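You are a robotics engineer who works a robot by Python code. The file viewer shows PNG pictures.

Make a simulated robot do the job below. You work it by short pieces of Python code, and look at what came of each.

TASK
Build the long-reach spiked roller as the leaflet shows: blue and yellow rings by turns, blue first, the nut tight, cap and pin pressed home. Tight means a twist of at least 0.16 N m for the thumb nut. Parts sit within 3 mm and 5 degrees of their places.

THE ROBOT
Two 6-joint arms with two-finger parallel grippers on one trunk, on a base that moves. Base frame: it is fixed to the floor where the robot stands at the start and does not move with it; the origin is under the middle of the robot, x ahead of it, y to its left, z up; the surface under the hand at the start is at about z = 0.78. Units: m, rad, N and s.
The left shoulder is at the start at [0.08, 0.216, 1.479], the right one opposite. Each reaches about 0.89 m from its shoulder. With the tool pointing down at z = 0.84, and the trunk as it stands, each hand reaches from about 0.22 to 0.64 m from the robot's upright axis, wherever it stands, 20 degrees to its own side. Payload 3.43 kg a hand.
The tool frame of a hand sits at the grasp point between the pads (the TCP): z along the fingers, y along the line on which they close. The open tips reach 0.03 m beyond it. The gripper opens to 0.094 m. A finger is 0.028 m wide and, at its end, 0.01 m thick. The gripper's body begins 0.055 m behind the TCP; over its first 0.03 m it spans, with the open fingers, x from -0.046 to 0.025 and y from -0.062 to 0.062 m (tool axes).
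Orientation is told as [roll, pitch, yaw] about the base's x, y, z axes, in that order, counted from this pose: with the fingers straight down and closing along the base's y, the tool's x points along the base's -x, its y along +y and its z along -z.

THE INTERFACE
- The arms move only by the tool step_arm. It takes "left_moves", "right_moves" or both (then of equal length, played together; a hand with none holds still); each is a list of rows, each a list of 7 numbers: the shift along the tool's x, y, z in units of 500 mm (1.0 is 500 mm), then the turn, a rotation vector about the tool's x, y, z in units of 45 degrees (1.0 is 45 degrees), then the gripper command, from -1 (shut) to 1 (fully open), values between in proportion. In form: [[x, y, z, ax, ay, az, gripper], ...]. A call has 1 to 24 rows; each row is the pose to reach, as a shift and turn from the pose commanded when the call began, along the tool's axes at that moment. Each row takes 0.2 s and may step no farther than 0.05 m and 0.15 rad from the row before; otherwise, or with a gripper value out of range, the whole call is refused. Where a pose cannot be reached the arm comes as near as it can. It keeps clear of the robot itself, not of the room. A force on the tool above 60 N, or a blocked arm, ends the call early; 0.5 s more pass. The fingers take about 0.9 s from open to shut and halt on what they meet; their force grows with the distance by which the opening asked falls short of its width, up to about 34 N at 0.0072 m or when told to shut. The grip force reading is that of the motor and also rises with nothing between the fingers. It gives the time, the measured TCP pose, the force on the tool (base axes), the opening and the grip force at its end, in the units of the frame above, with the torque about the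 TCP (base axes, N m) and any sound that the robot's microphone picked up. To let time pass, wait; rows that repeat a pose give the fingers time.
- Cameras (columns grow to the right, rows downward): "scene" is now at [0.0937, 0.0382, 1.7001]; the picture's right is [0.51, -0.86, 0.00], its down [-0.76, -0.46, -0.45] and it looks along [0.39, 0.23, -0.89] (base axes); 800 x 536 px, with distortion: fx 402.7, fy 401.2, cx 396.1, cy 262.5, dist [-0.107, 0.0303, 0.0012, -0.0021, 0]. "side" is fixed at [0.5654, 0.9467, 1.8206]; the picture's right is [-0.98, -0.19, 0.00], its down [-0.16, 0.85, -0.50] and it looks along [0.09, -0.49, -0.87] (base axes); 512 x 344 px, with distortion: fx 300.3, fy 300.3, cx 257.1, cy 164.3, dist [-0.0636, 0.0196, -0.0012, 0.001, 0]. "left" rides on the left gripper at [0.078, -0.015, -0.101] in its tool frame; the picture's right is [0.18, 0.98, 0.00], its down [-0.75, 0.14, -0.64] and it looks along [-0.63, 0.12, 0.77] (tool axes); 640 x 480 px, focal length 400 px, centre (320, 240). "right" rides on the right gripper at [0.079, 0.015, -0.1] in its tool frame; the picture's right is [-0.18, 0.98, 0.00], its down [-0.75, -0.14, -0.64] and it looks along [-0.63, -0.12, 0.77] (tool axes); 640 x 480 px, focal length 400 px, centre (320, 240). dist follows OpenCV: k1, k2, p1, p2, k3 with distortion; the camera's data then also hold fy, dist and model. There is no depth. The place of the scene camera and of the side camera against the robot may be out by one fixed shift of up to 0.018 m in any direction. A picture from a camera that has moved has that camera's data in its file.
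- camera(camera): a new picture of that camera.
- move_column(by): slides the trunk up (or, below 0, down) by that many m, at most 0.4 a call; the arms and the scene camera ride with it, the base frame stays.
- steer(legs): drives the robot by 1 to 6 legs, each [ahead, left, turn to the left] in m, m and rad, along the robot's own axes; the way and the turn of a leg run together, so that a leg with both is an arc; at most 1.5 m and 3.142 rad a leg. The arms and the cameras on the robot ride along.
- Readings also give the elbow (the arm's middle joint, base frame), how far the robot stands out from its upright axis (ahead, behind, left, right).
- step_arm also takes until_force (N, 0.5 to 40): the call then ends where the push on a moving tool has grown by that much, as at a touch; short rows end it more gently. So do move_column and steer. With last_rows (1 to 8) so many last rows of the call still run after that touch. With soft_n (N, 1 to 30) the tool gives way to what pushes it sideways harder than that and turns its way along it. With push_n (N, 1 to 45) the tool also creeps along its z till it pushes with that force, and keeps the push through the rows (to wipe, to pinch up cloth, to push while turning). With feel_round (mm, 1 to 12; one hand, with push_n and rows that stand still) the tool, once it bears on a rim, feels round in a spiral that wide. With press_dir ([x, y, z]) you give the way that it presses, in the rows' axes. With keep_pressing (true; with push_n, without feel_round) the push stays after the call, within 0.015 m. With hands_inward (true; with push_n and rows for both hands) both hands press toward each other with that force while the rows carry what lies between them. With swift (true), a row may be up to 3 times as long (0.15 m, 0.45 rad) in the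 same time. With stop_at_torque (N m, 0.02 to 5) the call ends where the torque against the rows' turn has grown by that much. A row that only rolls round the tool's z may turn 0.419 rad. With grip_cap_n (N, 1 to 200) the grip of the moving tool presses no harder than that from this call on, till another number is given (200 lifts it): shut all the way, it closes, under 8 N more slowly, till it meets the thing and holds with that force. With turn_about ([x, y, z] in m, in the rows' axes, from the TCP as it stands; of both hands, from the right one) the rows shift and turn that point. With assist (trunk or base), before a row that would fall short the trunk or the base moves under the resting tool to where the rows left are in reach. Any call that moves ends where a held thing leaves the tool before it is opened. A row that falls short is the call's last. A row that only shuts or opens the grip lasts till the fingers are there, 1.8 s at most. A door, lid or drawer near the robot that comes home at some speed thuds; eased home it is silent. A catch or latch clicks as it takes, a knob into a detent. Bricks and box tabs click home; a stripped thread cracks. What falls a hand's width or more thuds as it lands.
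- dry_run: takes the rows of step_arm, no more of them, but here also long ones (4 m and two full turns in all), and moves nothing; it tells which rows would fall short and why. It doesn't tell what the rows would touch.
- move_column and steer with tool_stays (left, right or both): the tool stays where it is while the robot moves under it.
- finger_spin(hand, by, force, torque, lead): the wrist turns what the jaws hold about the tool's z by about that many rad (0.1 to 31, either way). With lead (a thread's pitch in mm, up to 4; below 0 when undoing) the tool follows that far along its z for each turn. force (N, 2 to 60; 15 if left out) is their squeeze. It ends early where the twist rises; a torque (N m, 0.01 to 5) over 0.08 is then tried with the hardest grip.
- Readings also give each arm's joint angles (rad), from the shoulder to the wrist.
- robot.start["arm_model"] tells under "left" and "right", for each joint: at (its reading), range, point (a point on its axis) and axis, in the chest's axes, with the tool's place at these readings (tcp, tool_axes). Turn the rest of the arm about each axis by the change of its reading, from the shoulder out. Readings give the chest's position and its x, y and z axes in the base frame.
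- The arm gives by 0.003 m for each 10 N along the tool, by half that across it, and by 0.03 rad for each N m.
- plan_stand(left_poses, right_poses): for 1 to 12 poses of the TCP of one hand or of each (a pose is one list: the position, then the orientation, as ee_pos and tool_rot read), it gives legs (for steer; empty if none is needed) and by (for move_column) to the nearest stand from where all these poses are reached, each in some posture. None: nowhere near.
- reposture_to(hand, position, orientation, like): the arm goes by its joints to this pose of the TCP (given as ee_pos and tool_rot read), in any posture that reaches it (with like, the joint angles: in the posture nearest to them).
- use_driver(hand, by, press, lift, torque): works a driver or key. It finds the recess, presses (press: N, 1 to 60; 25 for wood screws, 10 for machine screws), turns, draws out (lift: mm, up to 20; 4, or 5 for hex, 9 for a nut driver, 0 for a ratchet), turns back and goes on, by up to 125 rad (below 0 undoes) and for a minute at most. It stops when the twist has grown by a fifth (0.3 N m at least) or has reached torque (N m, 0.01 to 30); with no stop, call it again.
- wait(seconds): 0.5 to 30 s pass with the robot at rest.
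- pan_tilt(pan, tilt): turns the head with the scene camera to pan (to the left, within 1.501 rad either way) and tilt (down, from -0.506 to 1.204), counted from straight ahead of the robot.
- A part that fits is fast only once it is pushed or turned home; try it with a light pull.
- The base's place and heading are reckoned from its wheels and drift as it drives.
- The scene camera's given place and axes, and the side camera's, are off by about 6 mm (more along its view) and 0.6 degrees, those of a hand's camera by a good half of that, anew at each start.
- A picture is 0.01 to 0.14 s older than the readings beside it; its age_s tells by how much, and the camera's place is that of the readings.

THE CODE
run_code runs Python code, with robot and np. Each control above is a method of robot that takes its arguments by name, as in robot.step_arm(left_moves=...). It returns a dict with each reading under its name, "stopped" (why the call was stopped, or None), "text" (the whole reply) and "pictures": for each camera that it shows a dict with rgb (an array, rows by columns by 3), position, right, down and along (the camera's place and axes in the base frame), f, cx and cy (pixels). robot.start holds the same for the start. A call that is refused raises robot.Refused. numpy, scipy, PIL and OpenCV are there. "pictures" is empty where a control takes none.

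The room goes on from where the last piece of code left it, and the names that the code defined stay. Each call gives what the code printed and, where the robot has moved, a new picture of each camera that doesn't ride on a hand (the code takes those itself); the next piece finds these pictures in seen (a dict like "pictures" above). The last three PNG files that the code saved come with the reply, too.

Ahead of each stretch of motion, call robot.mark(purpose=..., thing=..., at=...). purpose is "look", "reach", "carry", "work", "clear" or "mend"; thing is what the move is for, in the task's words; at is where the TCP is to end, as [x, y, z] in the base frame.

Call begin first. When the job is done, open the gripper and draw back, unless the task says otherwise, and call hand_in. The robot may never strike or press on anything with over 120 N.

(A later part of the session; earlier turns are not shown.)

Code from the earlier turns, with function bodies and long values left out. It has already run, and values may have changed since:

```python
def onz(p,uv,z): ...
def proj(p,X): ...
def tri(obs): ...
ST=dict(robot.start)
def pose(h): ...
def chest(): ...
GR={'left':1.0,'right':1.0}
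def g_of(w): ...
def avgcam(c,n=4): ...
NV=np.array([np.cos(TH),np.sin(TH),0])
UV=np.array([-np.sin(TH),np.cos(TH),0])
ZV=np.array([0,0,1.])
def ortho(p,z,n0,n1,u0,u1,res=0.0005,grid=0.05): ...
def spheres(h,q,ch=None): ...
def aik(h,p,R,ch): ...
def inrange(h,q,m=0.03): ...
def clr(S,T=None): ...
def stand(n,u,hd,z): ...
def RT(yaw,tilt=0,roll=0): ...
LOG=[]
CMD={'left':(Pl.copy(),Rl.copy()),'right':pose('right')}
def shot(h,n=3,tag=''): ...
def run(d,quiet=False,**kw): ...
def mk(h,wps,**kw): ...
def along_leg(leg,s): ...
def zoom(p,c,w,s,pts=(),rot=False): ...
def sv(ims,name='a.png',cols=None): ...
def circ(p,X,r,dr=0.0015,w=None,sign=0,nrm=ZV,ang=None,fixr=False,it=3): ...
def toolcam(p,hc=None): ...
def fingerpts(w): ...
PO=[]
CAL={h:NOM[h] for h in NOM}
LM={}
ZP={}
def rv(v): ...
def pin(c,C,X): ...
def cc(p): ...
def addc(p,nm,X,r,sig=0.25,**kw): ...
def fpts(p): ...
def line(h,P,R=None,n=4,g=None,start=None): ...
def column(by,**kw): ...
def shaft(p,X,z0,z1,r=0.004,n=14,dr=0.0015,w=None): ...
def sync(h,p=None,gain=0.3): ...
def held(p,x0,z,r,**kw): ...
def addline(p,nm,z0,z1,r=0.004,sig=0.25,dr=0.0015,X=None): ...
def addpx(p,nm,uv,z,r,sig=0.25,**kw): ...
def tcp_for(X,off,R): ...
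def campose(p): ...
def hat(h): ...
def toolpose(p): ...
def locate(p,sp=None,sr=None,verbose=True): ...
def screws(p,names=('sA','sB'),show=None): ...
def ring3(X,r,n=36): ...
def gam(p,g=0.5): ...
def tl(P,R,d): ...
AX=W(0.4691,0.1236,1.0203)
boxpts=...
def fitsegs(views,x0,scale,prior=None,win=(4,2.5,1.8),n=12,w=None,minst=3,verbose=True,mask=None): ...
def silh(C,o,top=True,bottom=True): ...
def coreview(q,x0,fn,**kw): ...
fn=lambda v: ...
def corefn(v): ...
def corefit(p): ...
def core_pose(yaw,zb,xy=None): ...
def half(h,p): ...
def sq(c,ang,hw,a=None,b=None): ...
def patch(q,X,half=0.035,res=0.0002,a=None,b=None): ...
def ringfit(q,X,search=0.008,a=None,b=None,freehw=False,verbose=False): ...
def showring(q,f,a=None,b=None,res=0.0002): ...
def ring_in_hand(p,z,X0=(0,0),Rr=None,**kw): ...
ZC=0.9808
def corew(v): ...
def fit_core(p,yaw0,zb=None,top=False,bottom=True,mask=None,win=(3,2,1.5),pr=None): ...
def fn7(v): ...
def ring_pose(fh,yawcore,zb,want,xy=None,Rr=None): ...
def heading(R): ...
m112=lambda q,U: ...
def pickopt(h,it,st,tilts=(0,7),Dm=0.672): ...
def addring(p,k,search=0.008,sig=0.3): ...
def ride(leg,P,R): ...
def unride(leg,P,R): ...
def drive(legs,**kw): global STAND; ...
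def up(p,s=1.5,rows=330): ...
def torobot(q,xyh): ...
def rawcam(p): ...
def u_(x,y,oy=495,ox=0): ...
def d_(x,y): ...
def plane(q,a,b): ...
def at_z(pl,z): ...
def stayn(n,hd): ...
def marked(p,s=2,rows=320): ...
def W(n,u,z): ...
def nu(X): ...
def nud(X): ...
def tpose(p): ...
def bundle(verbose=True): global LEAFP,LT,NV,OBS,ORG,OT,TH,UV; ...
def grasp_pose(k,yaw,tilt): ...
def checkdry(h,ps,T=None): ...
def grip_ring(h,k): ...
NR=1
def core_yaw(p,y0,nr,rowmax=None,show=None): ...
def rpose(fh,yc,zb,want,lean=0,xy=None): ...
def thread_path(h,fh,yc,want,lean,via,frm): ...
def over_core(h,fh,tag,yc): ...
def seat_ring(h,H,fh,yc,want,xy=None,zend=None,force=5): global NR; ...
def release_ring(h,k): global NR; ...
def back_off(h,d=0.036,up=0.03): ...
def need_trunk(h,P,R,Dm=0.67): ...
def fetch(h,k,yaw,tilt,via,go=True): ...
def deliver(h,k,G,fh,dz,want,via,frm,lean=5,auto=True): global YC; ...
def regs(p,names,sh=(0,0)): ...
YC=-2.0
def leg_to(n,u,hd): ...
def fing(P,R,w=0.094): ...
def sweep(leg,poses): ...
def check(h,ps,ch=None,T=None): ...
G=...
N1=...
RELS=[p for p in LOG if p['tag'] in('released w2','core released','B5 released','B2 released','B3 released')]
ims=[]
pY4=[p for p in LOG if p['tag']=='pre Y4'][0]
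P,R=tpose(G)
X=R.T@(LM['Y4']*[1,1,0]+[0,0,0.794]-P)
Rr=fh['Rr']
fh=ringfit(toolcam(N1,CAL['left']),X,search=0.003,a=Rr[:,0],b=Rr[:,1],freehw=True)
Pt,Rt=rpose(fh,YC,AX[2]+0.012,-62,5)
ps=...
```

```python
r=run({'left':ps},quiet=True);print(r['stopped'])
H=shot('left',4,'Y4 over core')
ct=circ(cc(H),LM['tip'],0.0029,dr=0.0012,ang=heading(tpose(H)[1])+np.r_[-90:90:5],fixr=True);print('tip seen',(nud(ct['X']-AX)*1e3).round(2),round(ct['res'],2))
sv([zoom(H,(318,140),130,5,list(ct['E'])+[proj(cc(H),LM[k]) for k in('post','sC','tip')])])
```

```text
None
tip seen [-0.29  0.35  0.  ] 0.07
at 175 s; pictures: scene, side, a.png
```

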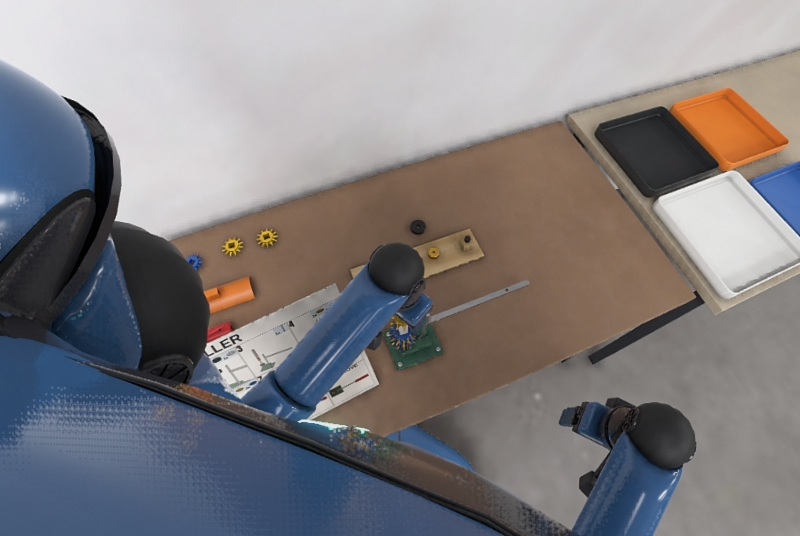

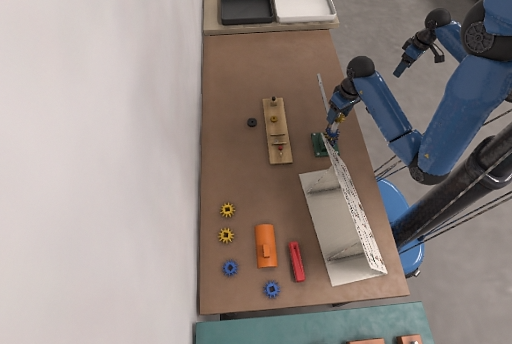

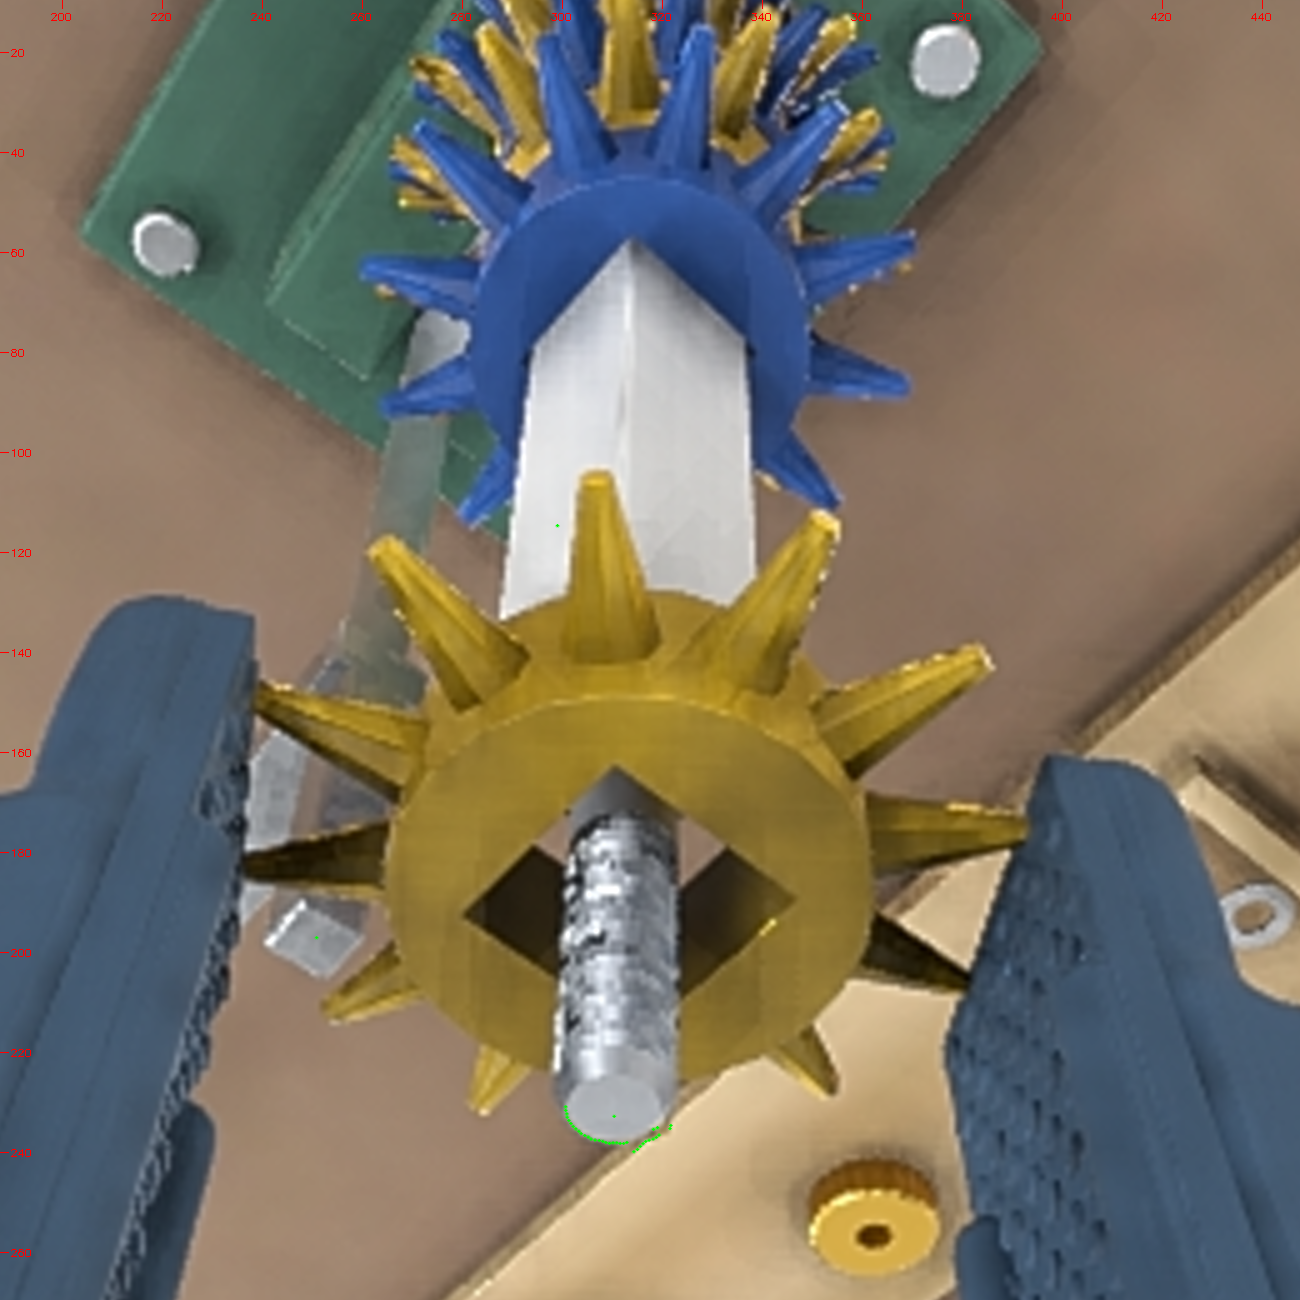

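```python
ct=circ(cc(H),ct['X'],0.0029,dr=0.0005,fixr=True);print(ct['uv'],ct['res'])
PO.append((H,'tip',ct['uv'],0.3));PO.append((H,'post',np.array([250.4,197.4]),0.5))
regs(H,('sA','nut'))
c=addc(H,'sD',onz(cc(H),(220.3,58.3),0.791),0.0046,dr=0.0015,w=(1,0,0),sign=-1);LM['sD']=c['X'];ZP['sD']=(0.791,0.001)
bundle(['tip','post','sD','nut'])
def report(h,H,fh):
    Rr=fh['Rr'];P,R=tpose(H);t=np.radians(fh['ang']);e=nud(R@Rr@[np.cos(t),np.sin(t),0])
    print('  ring underside - core top',(nud(P+R@(fh['X']+0.014*Rr[:,2])-np.r_[AX[:2],ZC])*1e3).round(2),'yaw',round((np.degrees(np.arctan2(e[1],e[0]))+45)%90-45,2),'lean',np.degrees(nud(-R@Rr[:,2])[:2]).round(2))
P,R=tpose(G);X=R.T@(LM['Y4']*[1,1,0]+[0,0,0.794]-P);Rr=fh['Rr']
fh=ringfit(toolcam(N1,CAL['left']),X,search=0.003,a=Rr[:,0],b=Rr[:,1],freehw=True);fh['Rr']=Rr;print(fh['X'],fh['ang'],fh['hw'])
report('left',H,fh)
ims=[];v=core_yaw(H,YC,NR,128,ims);sv(ims)
```

```text
[310.0392 231.5218] 0.05383393141403
  BAD sA [4.99 0.09]
  nut [4.   0.05] [-0.5  0.9]
left d mm,mrad [ 1.3  1.8 -0.2 -1.7  0.5 -4.2] sd [0.3 0.3 0.4 1.2 1.4 1.6]
right d mm,mrad [-3.7 -0.1 -3.2 -4.1 -8.8 -3.1] sd [0.2 0.2 0.3 0.6 0.9 1. ]
drift [-12.5   5.9  18.2  -7.2   3.2   5.3  -7.1   2.6   4.6  -4.6   0.6  -2.9] rms pts 0.3 fing 1.03 pose 0.5 lines [ 0.6  0.8 -0.2] tool [[-0.2, -0.1], [0.1, 0.7]]
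{'nut': [0.6684, -0.0399, 0.8004], 'tip': [0.4691, 0.1235, 1.0209], 'post': [0.4696, 0.0718, 0.9546], 'sD': [0.4321, 0.0479, 0.791]}
[ 0.0011 -0.0001  0.0199] 30.432026893964757 0.008598048526756172
  ring underside - core top [ 1.54 -1.02  3.32] yaw -1.87 lean [-0.06  0.06]
fit [ 0.4684  0.124  -2.5886  0.0077  0.9094  0.9808] sd [0.0004 0.0005 0.7041 0.0001 0.0015 0.001 ] med res px 0.09 n 89
at 175 s; pictures: a.png
```

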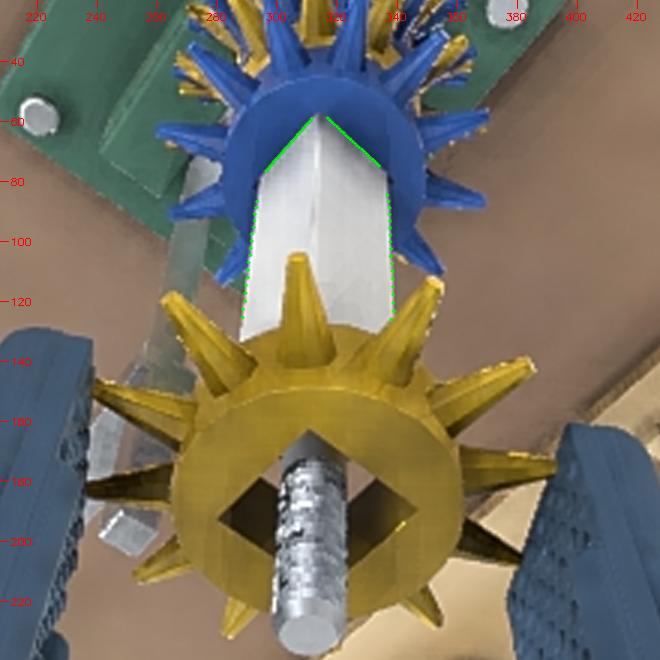

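```python
YC=-2.2
r=seat_ring('left',H,fh,YC,-62,xy=W(0.4689,0.1234,0))
if not r['stopped']:
    K=release_ring('left','Y4');ims=[];v=core_yaw(K,YC,NR,215,ims);sv(ims)
else:
    H2=shot('left',4,'touch');sv(zoom(H2,(318,170),100,5))
```

```text
t 178.2 stopped: None
  left [0.4115, 0.2469, 0.9749] [  0.3  -5.3 -46.2] F [0.3, -0.1, -0.7] T [0.0, 0.0, 0.0] open 0.0556 ff 20.2
  >> ["left joints allow a turn about the tool's z of: [2.967, -2.967]", 'stops so far: 1']
released Y4 []
fit [ 0.4691  0.1232 -2.2127  0.0078  0.9239  0.9808] sd [0.0003 0.0004 0.9298 0.     0.0008 0.001 ] med res px 0.18 n 93
at 179 s; pictures: scene, side, a.png
```

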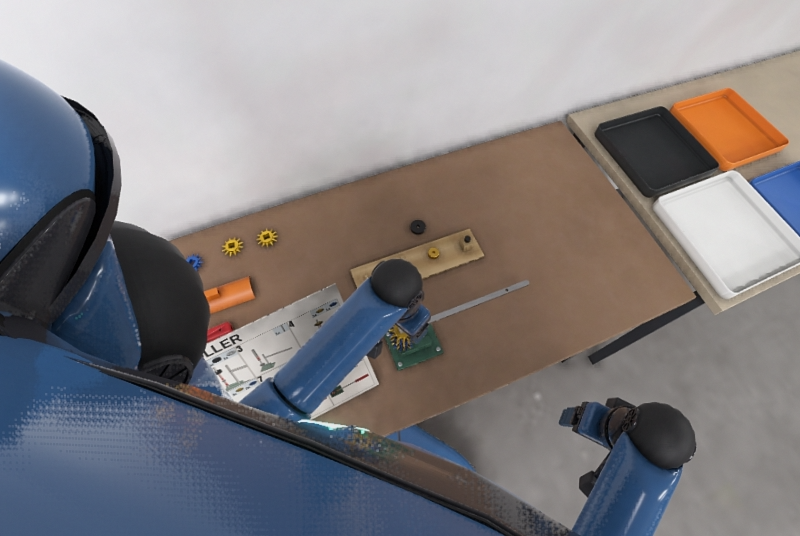

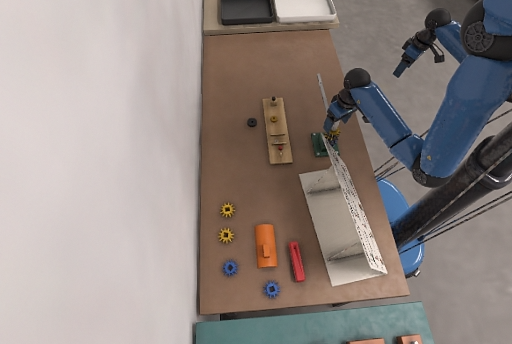

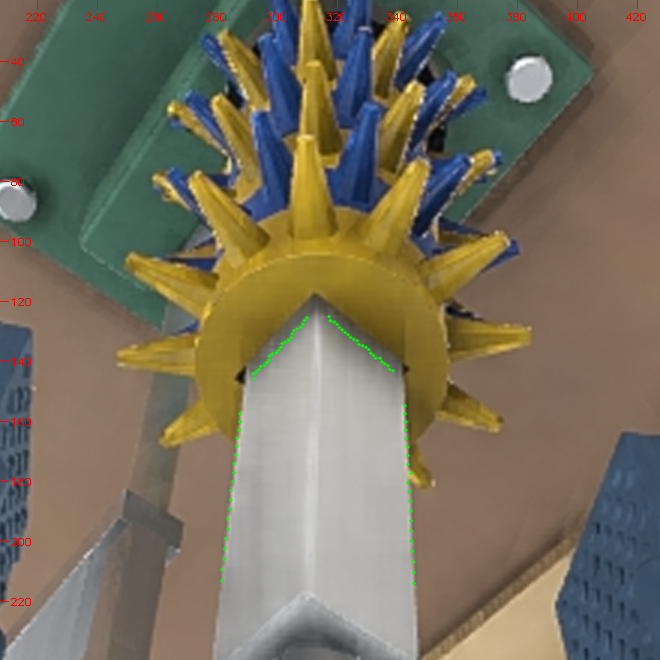

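```python
half('left',K)
out=fetch('left','B1',4.8,5,[back_off('left',-0.036,0.035),(W(0.64,0.10,1.04),RT(-45,8),g_of(0.07)),(W(0.79,0.30,1.04),RT(-15,7),None),(W(0.86,0.51,0.97),RT(2,5),None)])
if out: G,fh,dz=out;sv([zoom(G,(318,165),100,4,fh['E']),marked(LOG[-2],1.5)])
```

```text
trunk -0.084
clearance at grasp 0.05 [ 1.3   0.63  0.    0.62  0.03 -1.17 -0.33]
rows 21 leaflet clearance 0.024 at 0 max dq 0.21 q_end [ 1.3   0.63  0.    0.62  0.03 -1.17 -0.33]
pre B1 [0.8709 0.5637 0.7939] 49.3 error [ 0.5 -1.3] height -0.4
column None [0.0504, 0.311, 1.4222] [-0.753, 0.087]
grip B1 open 0.0556 F [-0.2, 0.3, -0.3] tcp [0.8683 0.565  0.8135] expected [ 0.0001 -0.0012  0.0195] held [-0.001  -0.0001  0.0196] 45.11 hw 8.548
at 186 s; pictures: scene, side, a.png
```

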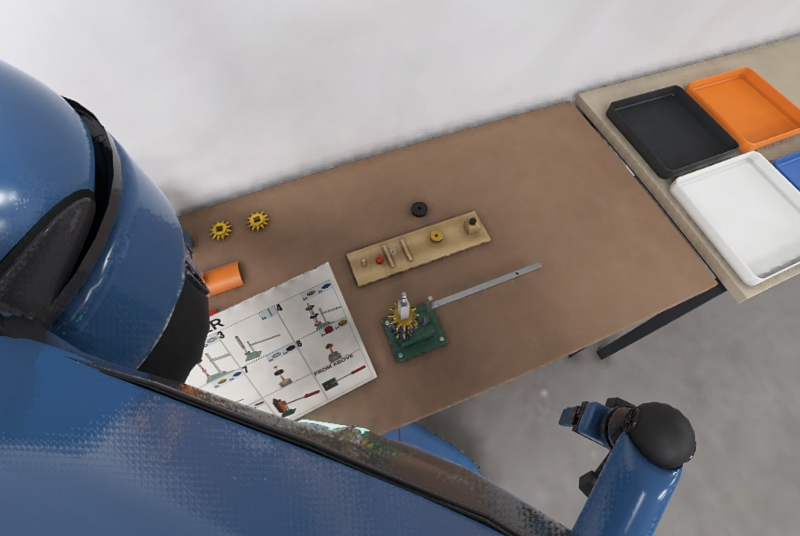

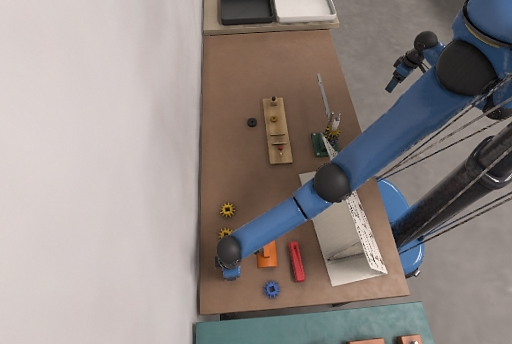

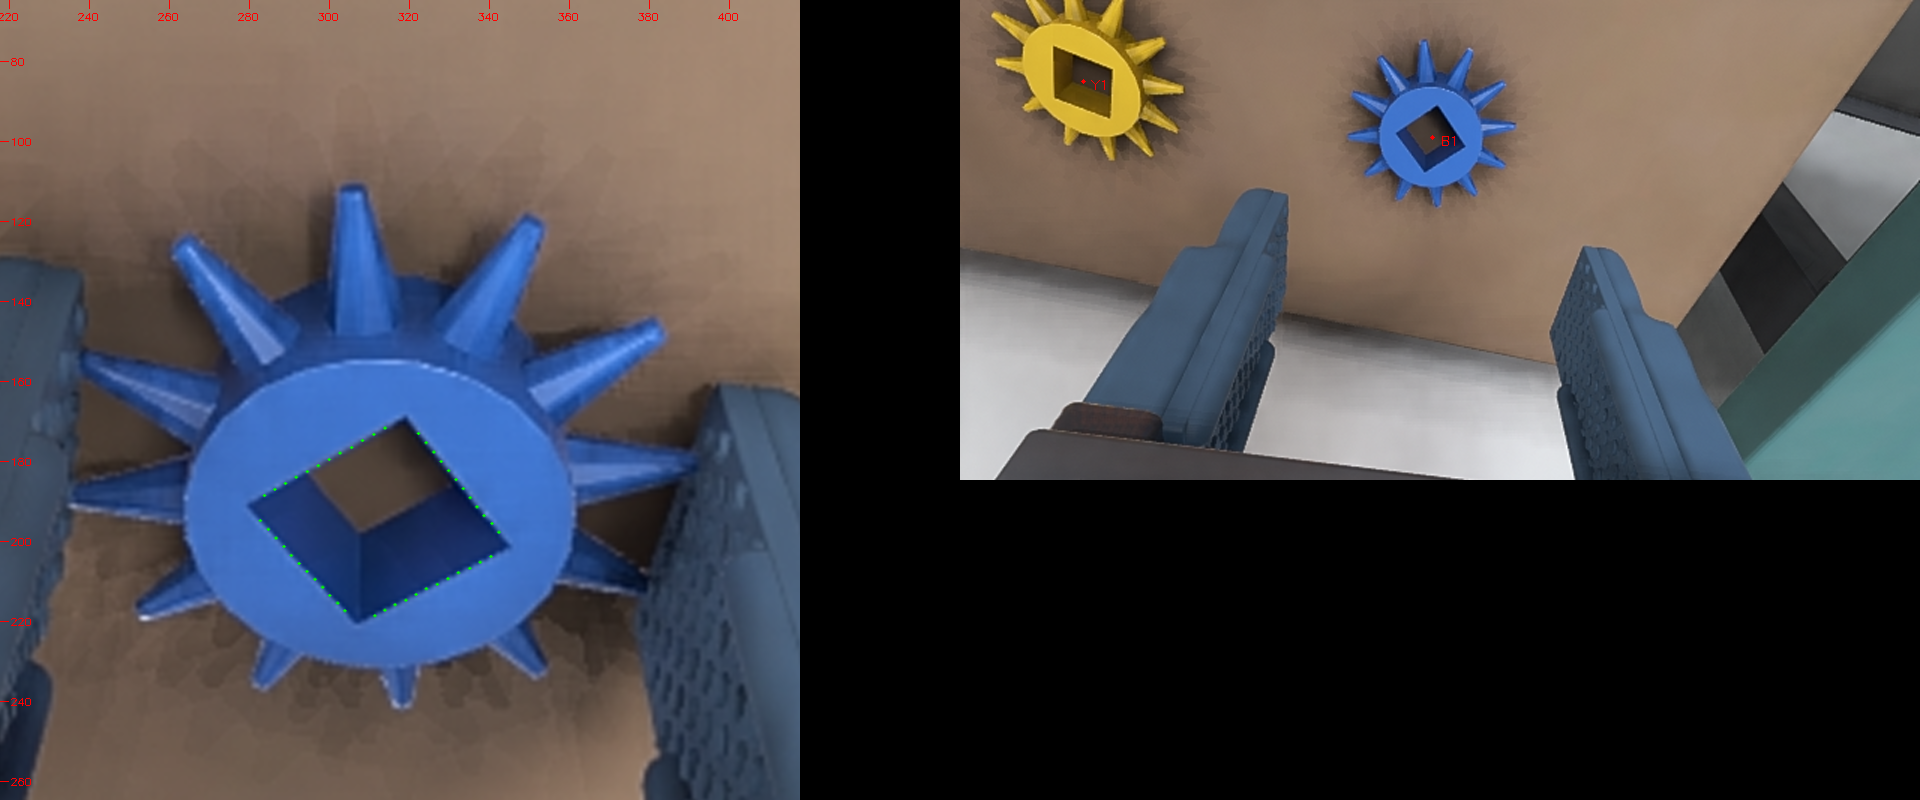

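```python
def thread_path(h,fh,yc,want,lean,via,frm):
    Pt,Rt=rpose(fh,yc,AX[2]+0.012,want,lean)
    ps=mk(h,list(via)+[(Pt+ZV*0.003+frm*0.035,Rt),(Pt,Rt)],blend=0.025,ds=0.046,da=0.135)
    ps+=[(*rpose(fh,yc,z,want,lean*l),-1.) for z,l in((AX[2]+0.009,1),(AX[2]+0.002,0.85),(AX[2]-0.012,0.5),(AX[2]-0.028,0.15),(ZC+0.0045,0),(ZC+0.0025,0))]
    return ps
def over_core(h,fh,tag,yc):
    H=shot(h,4,tag+' over core');regs(H,('sD','nut'));locate(H,verbose=False)
    ct=circ(cc(H),LM['tip'],0.0029,dr=0.0012,ang=heading(tpose(H)[1])+np.r_[-90:90:5],fixr=True);ct=circ(cc(H),ct['X'],0.0029,dr=0.0005,fixr=True);print('  tip seen',(nud(ct['X']-AX)*1e3).round(2),round(ct['res'],2))
    if ct['res']<0.2: PO.append((H,'tip',ct['uv'],0.2))
    locate(H)
    Rr=fh['Rr'];f2=ringfit(toolcam(H,CAL[h]),fh['X'],search=0.002,a=Rr[:,0],b=Rr[:,1])
    print('  in-hand change',((f2['X']-fh['X'])*1e3).round(2),round((f2['ang']-fh['ang']+45)%90-45,2));report(h,H,fh)
    return H,ct,f2
regs(LOG[-2],('Y1',))
v=deliver('left','B1',G,fh,dz,-47,lambda P,Rt:[(W(0.83,0.44,0.99),RT(-3,6)),(W(0.76,0.27,1.05),RT(-20,8)),(W(0.63,0.125,1.066),Rt)],NV)
```

```text
Y1 [82.    8.53] [-0.7  1.8]
column None [0.0518, 0.3111, 1.5038] [-0.837, 0.003]
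place heading -47.1
rows 24 leaflet clearance 0.04 at 4 max dq 0.25 q_end [-0.25 -0.31  0.    2.23 -0.03 -1.84  0.32]
  sD [4.83 0.1 ] [-0.9  0.3]
  nut [3.91 0.03] [-0.7  0.2]
  tip seen [-0.13  0.27  0.  ] 0.09
locate B1 over core [0.1 0.2 0.  0.8 0.1 0.2] res [ 0.8 -0.4  0.8 -0.4 -0.2  0.3]
  in-hand change [-0.1  -0.02  0.01] -0.4
  ring underside - core top [-0.4   0.46  1.62] yaw -2.27 lean [-0.3   0.19]
t 196.0 stopped: None
  left [0.4096, 0.2483, 0.9746] [  0.1  -4.7 -31.4] F [0.8, -0.7, 0.0] T [-0.03, -0.02, -0.02] open 0.0556 ff 19.7
  >> ["left joints allow a turn about the tool's z of: [3.316, -2.618]", 'stops so far: 1']
released B1 []
fit [ 0.469   0.123  -3.7045  0.0078  0.9383  0.9808] sd [0.0005 0.0004 0.9777 0.0001 0.001  0.001 ] med res px 0.2 n 86
rings on 7
at 197 s; pictures: scene, side, a.png
```

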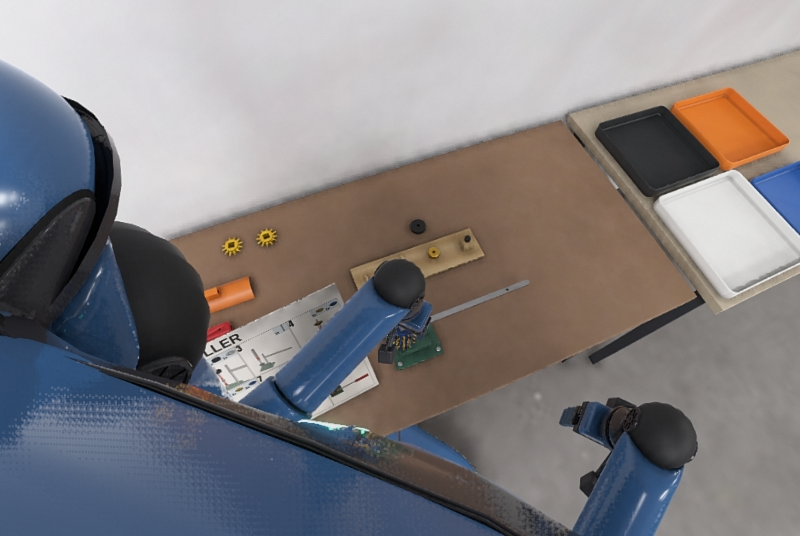

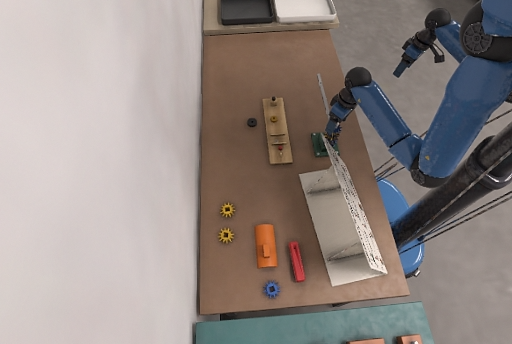

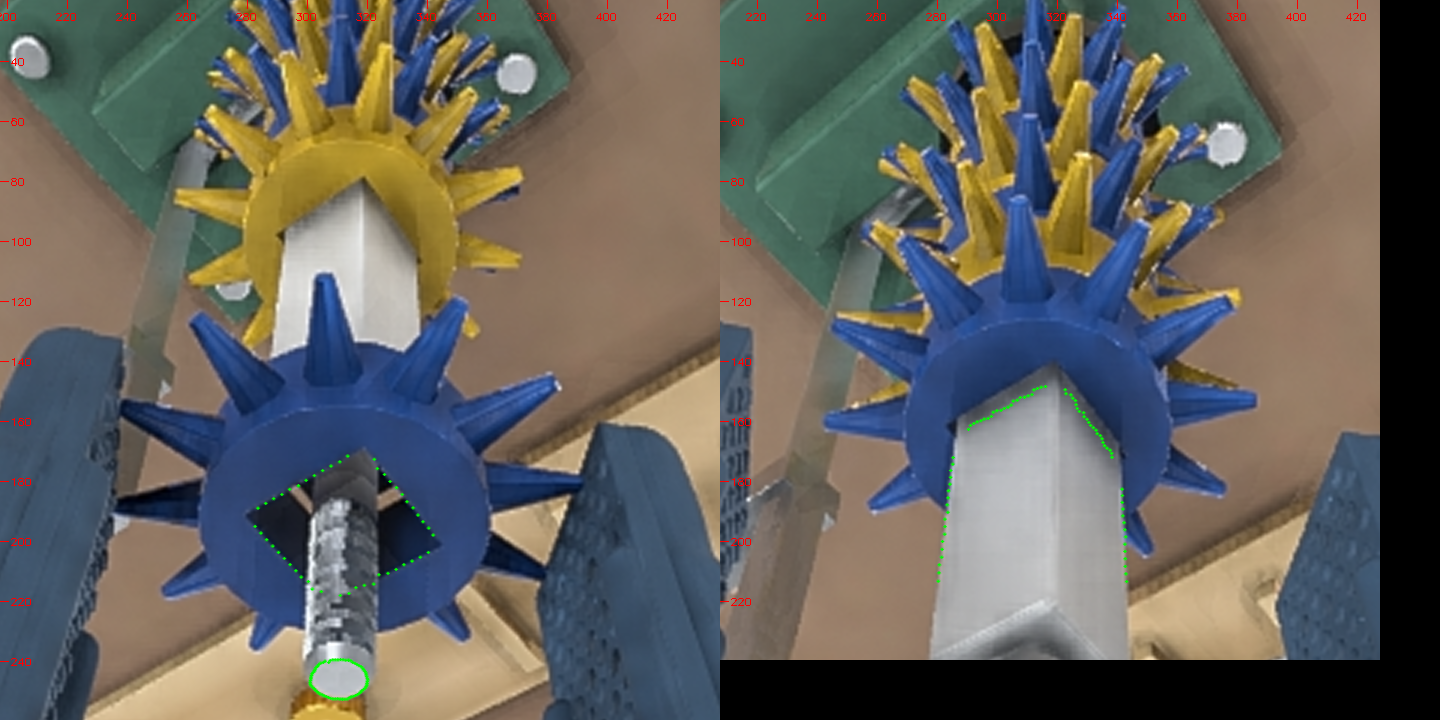

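```python
YC=-2.3
half('left',K)
out=fetch('left','Y2',-54.8,5,[back_off('left',-0.036,0.035),(W(0.64,0.11,1.04),RT(-52,8),g_of(0.07)),(W(0.81,0.27,0.99),RT(-54,6),None)])
if out:
    G,fh,dz=out;sv([zoom(G,(318,165),100,3,fh['E']),marked(LOG[-2],1.5)],'b.png')
    if abs(ST['left_opening']-0.0556)<0.0006 and abs(fh['hw']-0.00855)<0.00015 and abs((fh['ang']+15)%30-15)<1.5:
        v=deliver('left','Y2',G,fh,dz,-62,lambda P,Rt:[(W(0.79,0.25,1.01),RT(-56,7)),(W(0.63,0.125,1.064),Rt)],NV)
```

```text
trunk -0.046
clearance at grasp 0.053 [ 0.95  0.57  0.    0.62  0.08 -1.14 -1.03]
rows 17 leaflet clearance 0.024 at 0 max dq 0.21 q_end [ 0.95  0.57  0.    0.62  0.08 -1.14 -1.03]
  farthest toward wall 0.943
pre Y2 [0.8749 0.3573 0.7938] 4.9 error [-0.5 -0.2] height 2.4
column None [0.051, 0.3115, 1.4564] [-0.789, 0.051]
grip Y2 open 0.0557 F [0.1, -0.4, 0.0] tcp [0.8734 0.3604 0.8126] expected [-0.0011  0.      0.0188] held [-0.0001 -0.0003  0.0187] 30.43 hw 8.471
column None [0.0517, 0.3111, 1.505] [-0.837, 0.003]
place heading -61.9
rows 21 leaflet clearance 0.038 at 3 max dq 0.26 q_end [-0.22 -0.31  0.    2.22 -0.   -1.83  0.04]
  farthest toward wall 0.932
  BAD sD [4.97 0.07]
  nut [3.98 0.05] [-0.8  0.4]
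  tip seen [-0.04  0.08  0.  ] 0.08
locate Y2 over core [ 0.1  0.2 -0.   0.4  0.1  0.4] res [ 1.1 -0.6 -0.   0.1]
  in-hand change [-0.09  0.03  0.01] -0.41
  ring underside - core top [0.04 0.06 2.06] yaw -2.32 lean [-0.36 -0.13]
t 210.3 stopped: stopped in row 4 (left hand): the force on the tool changed by as much as was asked; the commanded pose now lies on the row's line, as far along as the tool got
  left [0.4101, 0.2485, 1.0121] [  0.2  -5.  -46.2] F [0.4, -0.1, 0.3] T [-0.04, 0.01, 0.0] open 0.0557 ff 19.7
  >> ["left joints allow a turn about the tool's z of: [2.967, -2.967]", 'stops so far: 1', "stopped in row 4 (left hand): the force on the tool changed by as much as was asked; the commanded pose now lies on the row's line, as far along as the tool got"]
at 210 s; pictures: scene, side, b.png, a.png
```

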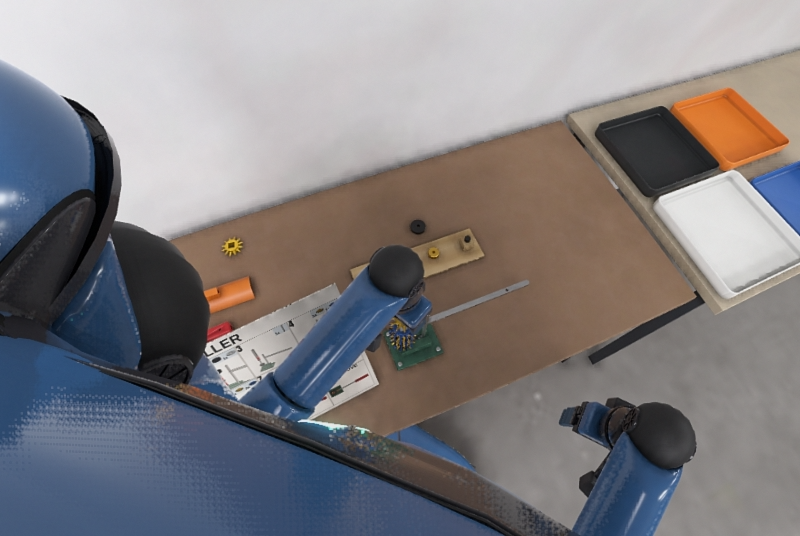

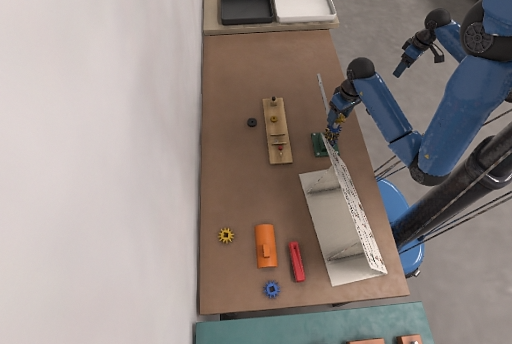

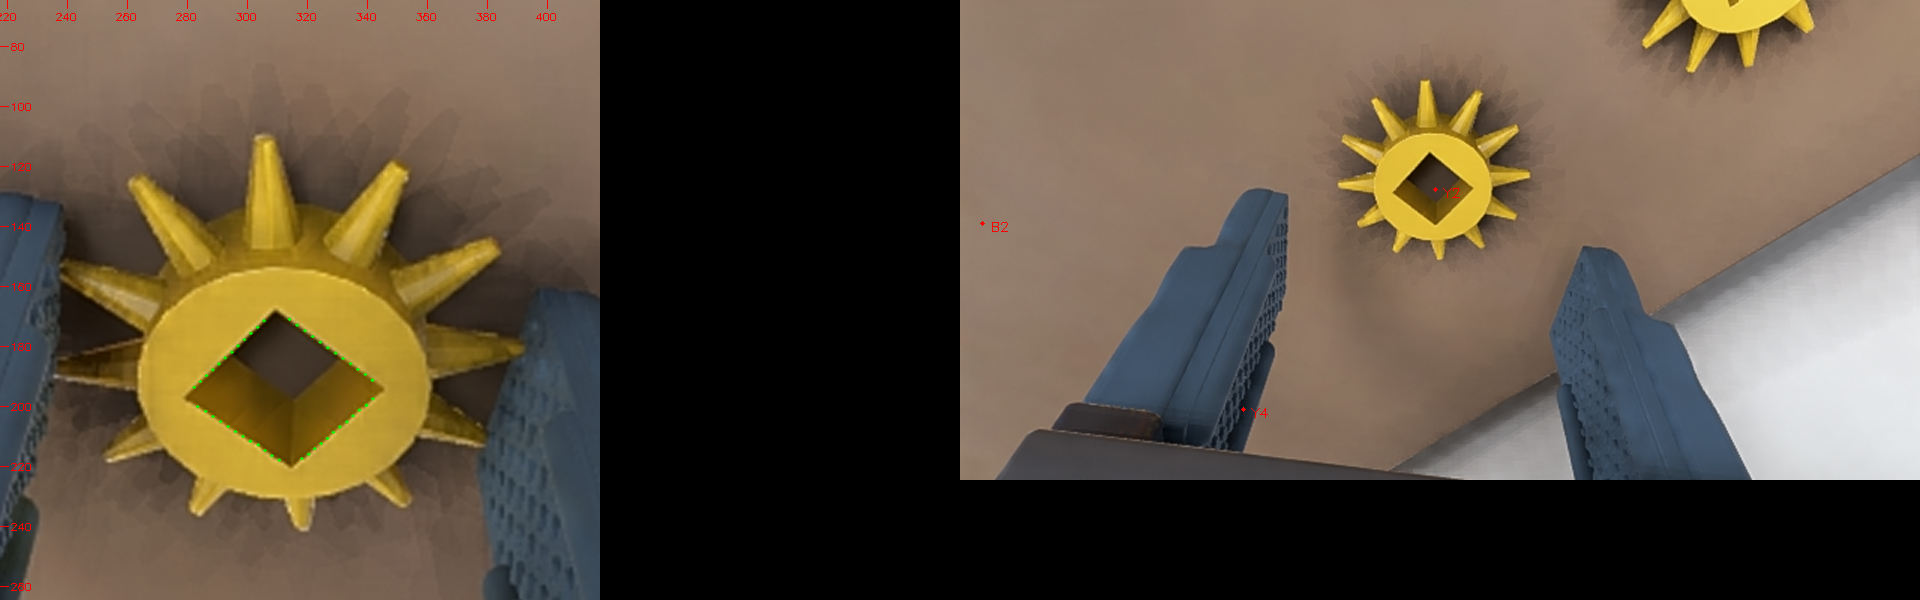

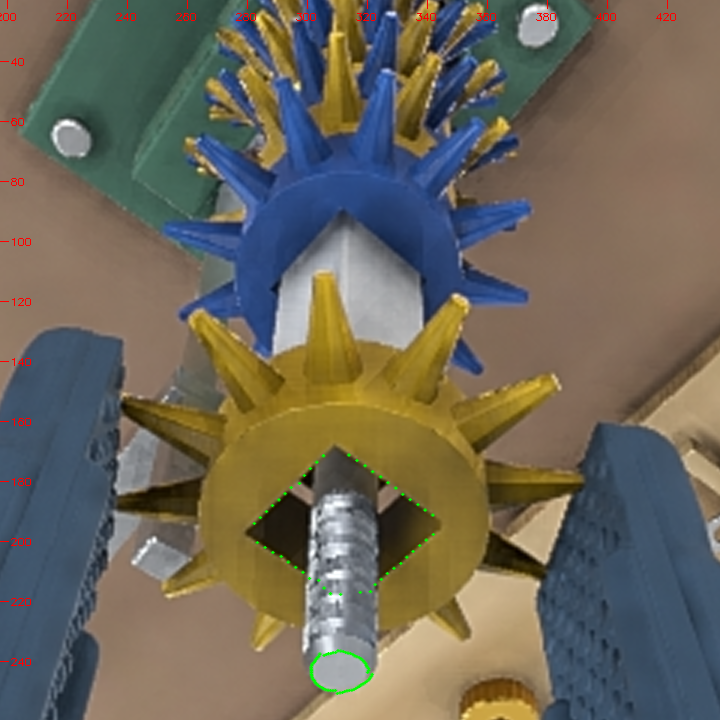

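```python
import inspect,time
Hs=shot('left')
print(pose('left'),CMD['left'],GR)
print(fh)
try: print(report('left',Hs,fh))
except Exception as e: print('err',e)
from PIL import Image
Image.fromarray(Hs['rgb']).resize((1280,960),Image.LANCZOS).save('a.png')
```

```text
(array([0.4101, 0.2485, 1.0121]), array([[-0.6891,  0.722 ,  0.063 ],
       [ 0.7195,  0.6919, -0.06  ],
       [-0.0869,  0.004 , -0.9962]])) (array([0.4101, 0.2485, 1.0121]), array([[-0.6891,  0.722 ,  0.063 ],
       [ 0.7195,  0.6919, -0.06  ],
       [-0.0869,  0.004 , -0.9962]])) {'left': -1.0, 'right': 0.4893617021276597}
{'X': array([-0.0001, -0.0003,  0.0187]), 'ang': np.float64(30.432104608679584), 'hw': np.float64(0.008470987019991221), 'E': array([[341.7917, 197.4509],
       [339.6817, 199.5038],
       [337.2795, 201.1722],
       [335.161 , 203.1364],
       [333.108 , 205.1395],
       [330.7901, 206.7918],
       [328.6339, 208.5976],
       [326.6465, 210.5654],
       [324.5618, 212.3819],
       [322.3729, 214.0391],
       [320.372 , 215.8828],
       [318.1052, 217.3772],
       [310.6292, 217.8331],
       [308.1374, 216.4301],
       [305.8479, 214.6815],
       [303.6172, 212.806 ],
       [300.9949, 211.489 ],
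       [298.5241, 209.9026],
       [295.9938, 208.3682],
       [293.5405, 206.6771],
       [291.029 , 205.035 ],
       [288.5285, 203.336 ],
       [286.0392, 201.5794],
       [283.3887, 200.0273],
       [282.266 , 193.603 ],
       [284.2871, 191.6716],
       [286.3213, 189.718 ],
       [288.4194, 187.7941],
       [290.4813, 185.7961],
       [292.5649, 183.7832],
       [294.7863, 181.875 ],
       [296.8892, 179.8058],
       [299.0017, 177.7078],
       [301.1382, 175.5953],
       [303.391 , 173.5631],
       [305.5553, 171.3989],
       [313.987 , 170.91  ],
       [316.5763, 172.8567],
       [319.1586, 174.7702],
       [321.7164, 176.6746],
       [324.2834, 178.5245],
       [326.7629, 180.4526],
       [329.3581, 182.1813],
       [331.8822, 183.9668],
       [334.3821, 185.7453],
       [336.781 , 187.6225],
       [339.3004, 189.2954],
       [341.6512, 191.1606]]), 'Rr': array([[ 0.9963,  0.    ,  0.0855],
       [-0.0003,  1.    ,  0.0033],
       [-0.0855, -0.0033,  0.9963]])}
  ring underside - core top [-0.38 -0.44 -0.61] yaw -2.28 lean [-0.35 -0.16]
None
at 210 s; pictures: a.png
```

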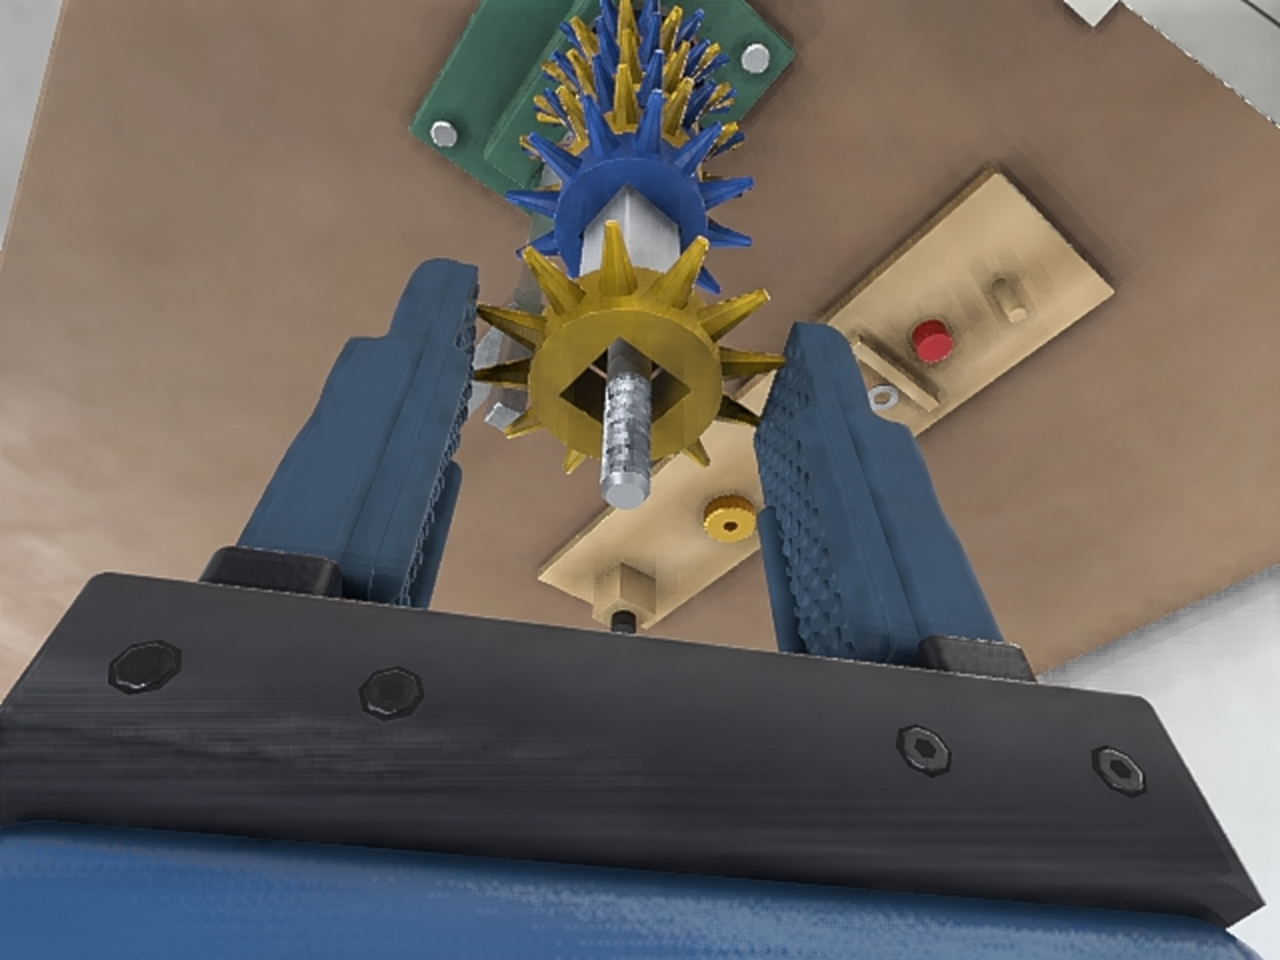

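```python
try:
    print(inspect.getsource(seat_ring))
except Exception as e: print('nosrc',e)
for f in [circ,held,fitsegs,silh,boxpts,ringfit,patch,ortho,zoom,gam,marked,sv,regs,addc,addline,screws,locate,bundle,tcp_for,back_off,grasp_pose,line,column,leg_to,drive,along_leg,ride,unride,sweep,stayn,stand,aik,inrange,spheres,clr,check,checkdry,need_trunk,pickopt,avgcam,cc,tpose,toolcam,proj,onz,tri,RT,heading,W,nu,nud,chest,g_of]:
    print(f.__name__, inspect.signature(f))
print(Hs.keys())
print(ST.keys() if isinstance(ST,dict) else ST)
print({k:ST[k] for k in ST if k not in('text','pictures')})
z=zoom(Hs,(312,195),70,8); print(type(z))
sv([z],'a.png',1)
```

```text
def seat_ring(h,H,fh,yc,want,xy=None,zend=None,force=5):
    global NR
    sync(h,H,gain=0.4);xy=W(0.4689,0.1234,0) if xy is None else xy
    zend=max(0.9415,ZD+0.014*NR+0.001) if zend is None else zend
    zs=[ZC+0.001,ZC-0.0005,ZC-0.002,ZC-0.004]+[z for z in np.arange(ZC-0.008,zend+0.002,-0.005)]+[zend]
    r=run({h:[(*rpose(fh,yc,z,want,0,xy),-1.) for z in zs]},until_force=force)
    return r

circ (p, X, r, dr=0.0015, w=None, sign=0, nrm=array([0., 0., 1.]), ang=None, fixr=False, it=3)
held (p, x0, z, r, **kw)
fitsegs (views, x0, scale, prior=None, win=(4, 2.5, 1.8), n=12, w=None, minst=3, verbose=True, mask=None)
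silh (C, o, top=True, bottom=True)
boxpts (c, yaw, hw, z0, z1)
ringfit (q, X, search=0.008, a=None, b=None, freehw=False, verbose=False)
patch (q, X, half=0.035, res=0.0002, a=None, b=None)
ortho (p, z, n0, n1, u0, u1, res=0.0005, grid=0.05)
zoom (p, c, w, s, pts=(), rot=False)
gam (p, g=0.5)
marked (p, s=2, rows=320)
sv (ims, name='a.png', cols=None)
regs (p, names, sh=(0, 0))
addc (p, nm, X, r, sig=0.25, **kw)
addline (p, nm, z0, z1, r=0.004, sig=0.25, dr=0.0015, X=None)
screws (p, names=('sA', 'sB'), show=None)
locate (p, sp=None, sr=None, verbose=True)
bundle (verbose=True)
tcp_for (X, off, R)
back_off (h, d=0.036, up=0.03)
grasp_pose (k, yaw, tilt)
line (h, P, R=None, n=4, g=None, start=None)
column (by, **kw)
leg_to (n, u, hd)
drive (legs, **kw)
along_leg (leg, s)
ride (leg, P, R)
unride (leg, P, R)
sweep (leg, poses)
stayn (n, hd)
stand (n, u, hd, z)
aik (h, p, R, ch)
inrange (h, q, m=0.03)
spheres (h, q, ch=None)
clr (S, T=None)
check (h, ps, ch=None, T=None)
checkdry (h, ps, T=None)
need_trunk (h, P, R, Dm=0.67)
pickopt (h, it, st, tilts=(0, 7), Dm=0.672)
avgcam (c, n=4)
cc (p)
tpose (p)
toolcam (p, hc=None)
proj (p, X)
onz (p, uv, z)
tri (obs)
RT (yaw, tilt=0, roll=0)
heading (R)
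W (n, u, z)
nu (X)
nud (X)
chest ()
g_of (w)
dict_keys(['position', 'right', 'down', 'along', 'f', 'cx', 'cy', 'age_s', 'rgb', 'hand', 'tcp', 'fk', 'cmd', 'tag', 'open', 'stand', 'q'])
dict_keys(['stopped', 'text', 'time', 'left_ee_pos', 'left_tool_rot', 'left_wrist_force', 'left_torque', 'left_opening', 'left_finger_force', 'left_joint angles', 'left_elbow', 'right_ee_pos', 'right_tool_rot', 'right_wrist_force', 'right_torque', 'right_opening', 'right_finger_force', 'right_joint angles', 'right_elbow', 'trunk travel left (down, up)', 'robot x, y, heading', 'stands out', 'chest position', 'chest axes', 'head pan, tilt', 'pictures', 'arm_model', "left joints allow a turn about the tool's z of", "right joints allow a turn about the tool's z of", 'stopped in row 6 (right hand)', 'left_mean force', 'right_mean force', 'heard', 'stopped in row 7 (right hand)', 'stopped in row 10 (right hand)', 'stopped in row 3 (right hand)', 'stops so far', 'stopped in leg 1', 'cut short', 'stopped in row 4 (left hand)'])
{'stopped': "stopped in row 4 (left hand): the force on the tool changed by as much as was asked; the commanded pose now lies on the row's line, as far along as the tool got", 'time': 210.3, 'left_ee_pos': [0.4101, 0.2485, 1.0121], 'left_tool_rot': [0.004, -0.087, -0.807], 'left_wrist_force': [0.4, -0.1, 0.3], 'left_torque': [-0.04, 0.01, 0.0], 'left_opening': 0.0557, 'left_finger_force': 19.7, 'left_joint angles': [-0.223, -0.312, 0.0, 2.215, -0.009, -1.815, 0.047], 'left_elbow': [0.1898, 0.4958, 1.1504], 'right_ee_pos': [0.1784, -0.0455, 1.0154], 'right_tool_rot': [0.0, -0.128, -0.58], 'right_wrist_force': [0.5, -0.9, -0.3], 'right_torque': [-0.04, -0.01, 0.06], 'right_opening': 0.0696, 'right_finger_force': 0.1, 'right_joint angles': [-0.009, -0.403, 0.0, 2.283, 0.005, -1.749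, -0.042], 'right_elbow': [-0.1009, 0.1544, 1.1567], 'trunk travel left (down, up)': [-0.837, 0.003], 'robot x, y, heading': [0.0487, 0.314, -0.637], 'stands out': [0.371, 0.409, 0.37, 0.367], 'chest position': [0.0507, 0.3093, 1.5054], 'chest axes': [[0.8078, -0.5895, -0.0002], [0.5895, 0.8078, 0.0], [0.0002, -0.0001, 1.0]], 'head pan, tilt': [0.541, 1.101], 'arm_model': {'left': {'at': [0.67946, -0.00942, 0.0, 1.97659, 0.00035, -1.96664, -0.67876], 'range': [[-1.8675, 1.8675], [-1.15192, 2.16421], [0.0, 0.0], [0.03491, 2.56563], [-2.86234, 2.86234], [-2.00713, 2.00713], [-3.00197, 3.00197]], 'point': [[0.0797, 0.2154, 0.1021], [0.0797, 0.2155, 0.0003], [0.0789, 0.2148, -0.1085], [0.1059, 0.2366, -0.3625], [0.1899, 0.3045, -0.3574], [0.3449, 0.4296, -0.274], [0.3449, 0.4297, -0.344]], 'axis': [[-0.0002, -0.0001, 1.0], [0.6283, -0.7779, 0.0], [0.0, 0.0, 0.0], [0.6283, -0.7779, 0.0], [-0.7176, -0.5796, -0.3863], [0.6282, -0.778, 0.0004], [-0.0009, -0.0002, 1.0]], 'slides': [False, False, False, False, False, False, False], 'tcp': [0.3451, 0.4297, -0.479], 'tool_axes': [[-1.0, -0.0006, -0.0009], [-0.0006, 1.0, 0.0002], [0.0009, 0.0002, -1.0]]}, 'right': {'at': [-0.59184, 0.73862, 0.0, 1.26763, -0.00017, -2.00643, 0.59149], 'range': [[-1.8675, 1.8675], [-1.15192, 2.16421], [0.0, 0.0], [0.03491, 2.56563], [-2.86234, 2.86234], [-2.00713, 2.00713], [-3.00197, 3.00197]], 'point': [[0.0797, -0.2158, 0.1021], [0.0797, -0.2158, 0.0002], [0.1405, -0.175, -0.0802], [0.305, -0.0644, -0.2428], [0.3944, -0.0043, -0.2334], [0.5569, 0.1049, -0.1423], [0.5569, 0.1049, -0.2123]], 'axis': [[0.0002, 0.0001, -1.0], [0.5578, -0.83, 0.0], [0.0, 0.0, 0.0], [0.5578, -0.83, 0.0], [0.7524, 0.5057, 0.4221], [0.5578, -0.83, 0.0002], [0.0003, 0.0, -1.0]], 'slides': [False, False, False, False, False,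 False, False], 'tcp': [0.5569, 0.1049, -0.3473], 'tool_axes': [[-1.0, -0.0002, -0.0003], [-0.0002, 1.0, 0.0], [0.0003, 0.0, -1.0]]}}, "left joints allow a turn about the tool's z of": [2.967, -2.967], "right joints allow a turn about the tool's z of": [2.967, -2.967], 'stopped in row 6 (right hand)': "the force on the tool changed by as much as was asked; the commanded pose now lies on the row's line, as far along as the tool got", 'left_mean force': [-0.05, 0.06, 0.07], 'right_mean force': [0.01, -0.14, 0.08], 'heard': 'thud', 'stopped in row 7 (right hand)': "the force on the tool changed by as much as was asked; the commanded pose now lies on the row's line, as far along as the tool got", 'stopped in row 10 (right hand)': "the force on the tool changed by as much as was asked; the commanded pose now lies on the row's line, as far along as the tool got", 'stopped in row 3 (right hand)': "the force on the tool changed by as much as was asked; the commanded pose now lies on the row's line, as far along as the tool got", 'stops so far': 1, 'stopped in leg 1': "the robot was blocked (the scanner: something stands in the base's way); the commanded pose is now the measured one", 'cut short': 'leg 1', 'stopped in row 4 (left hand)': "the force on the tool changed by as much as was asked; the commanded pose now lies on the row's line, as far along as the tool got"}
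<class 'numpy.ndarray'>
at 210 s; pictures: a.png
```

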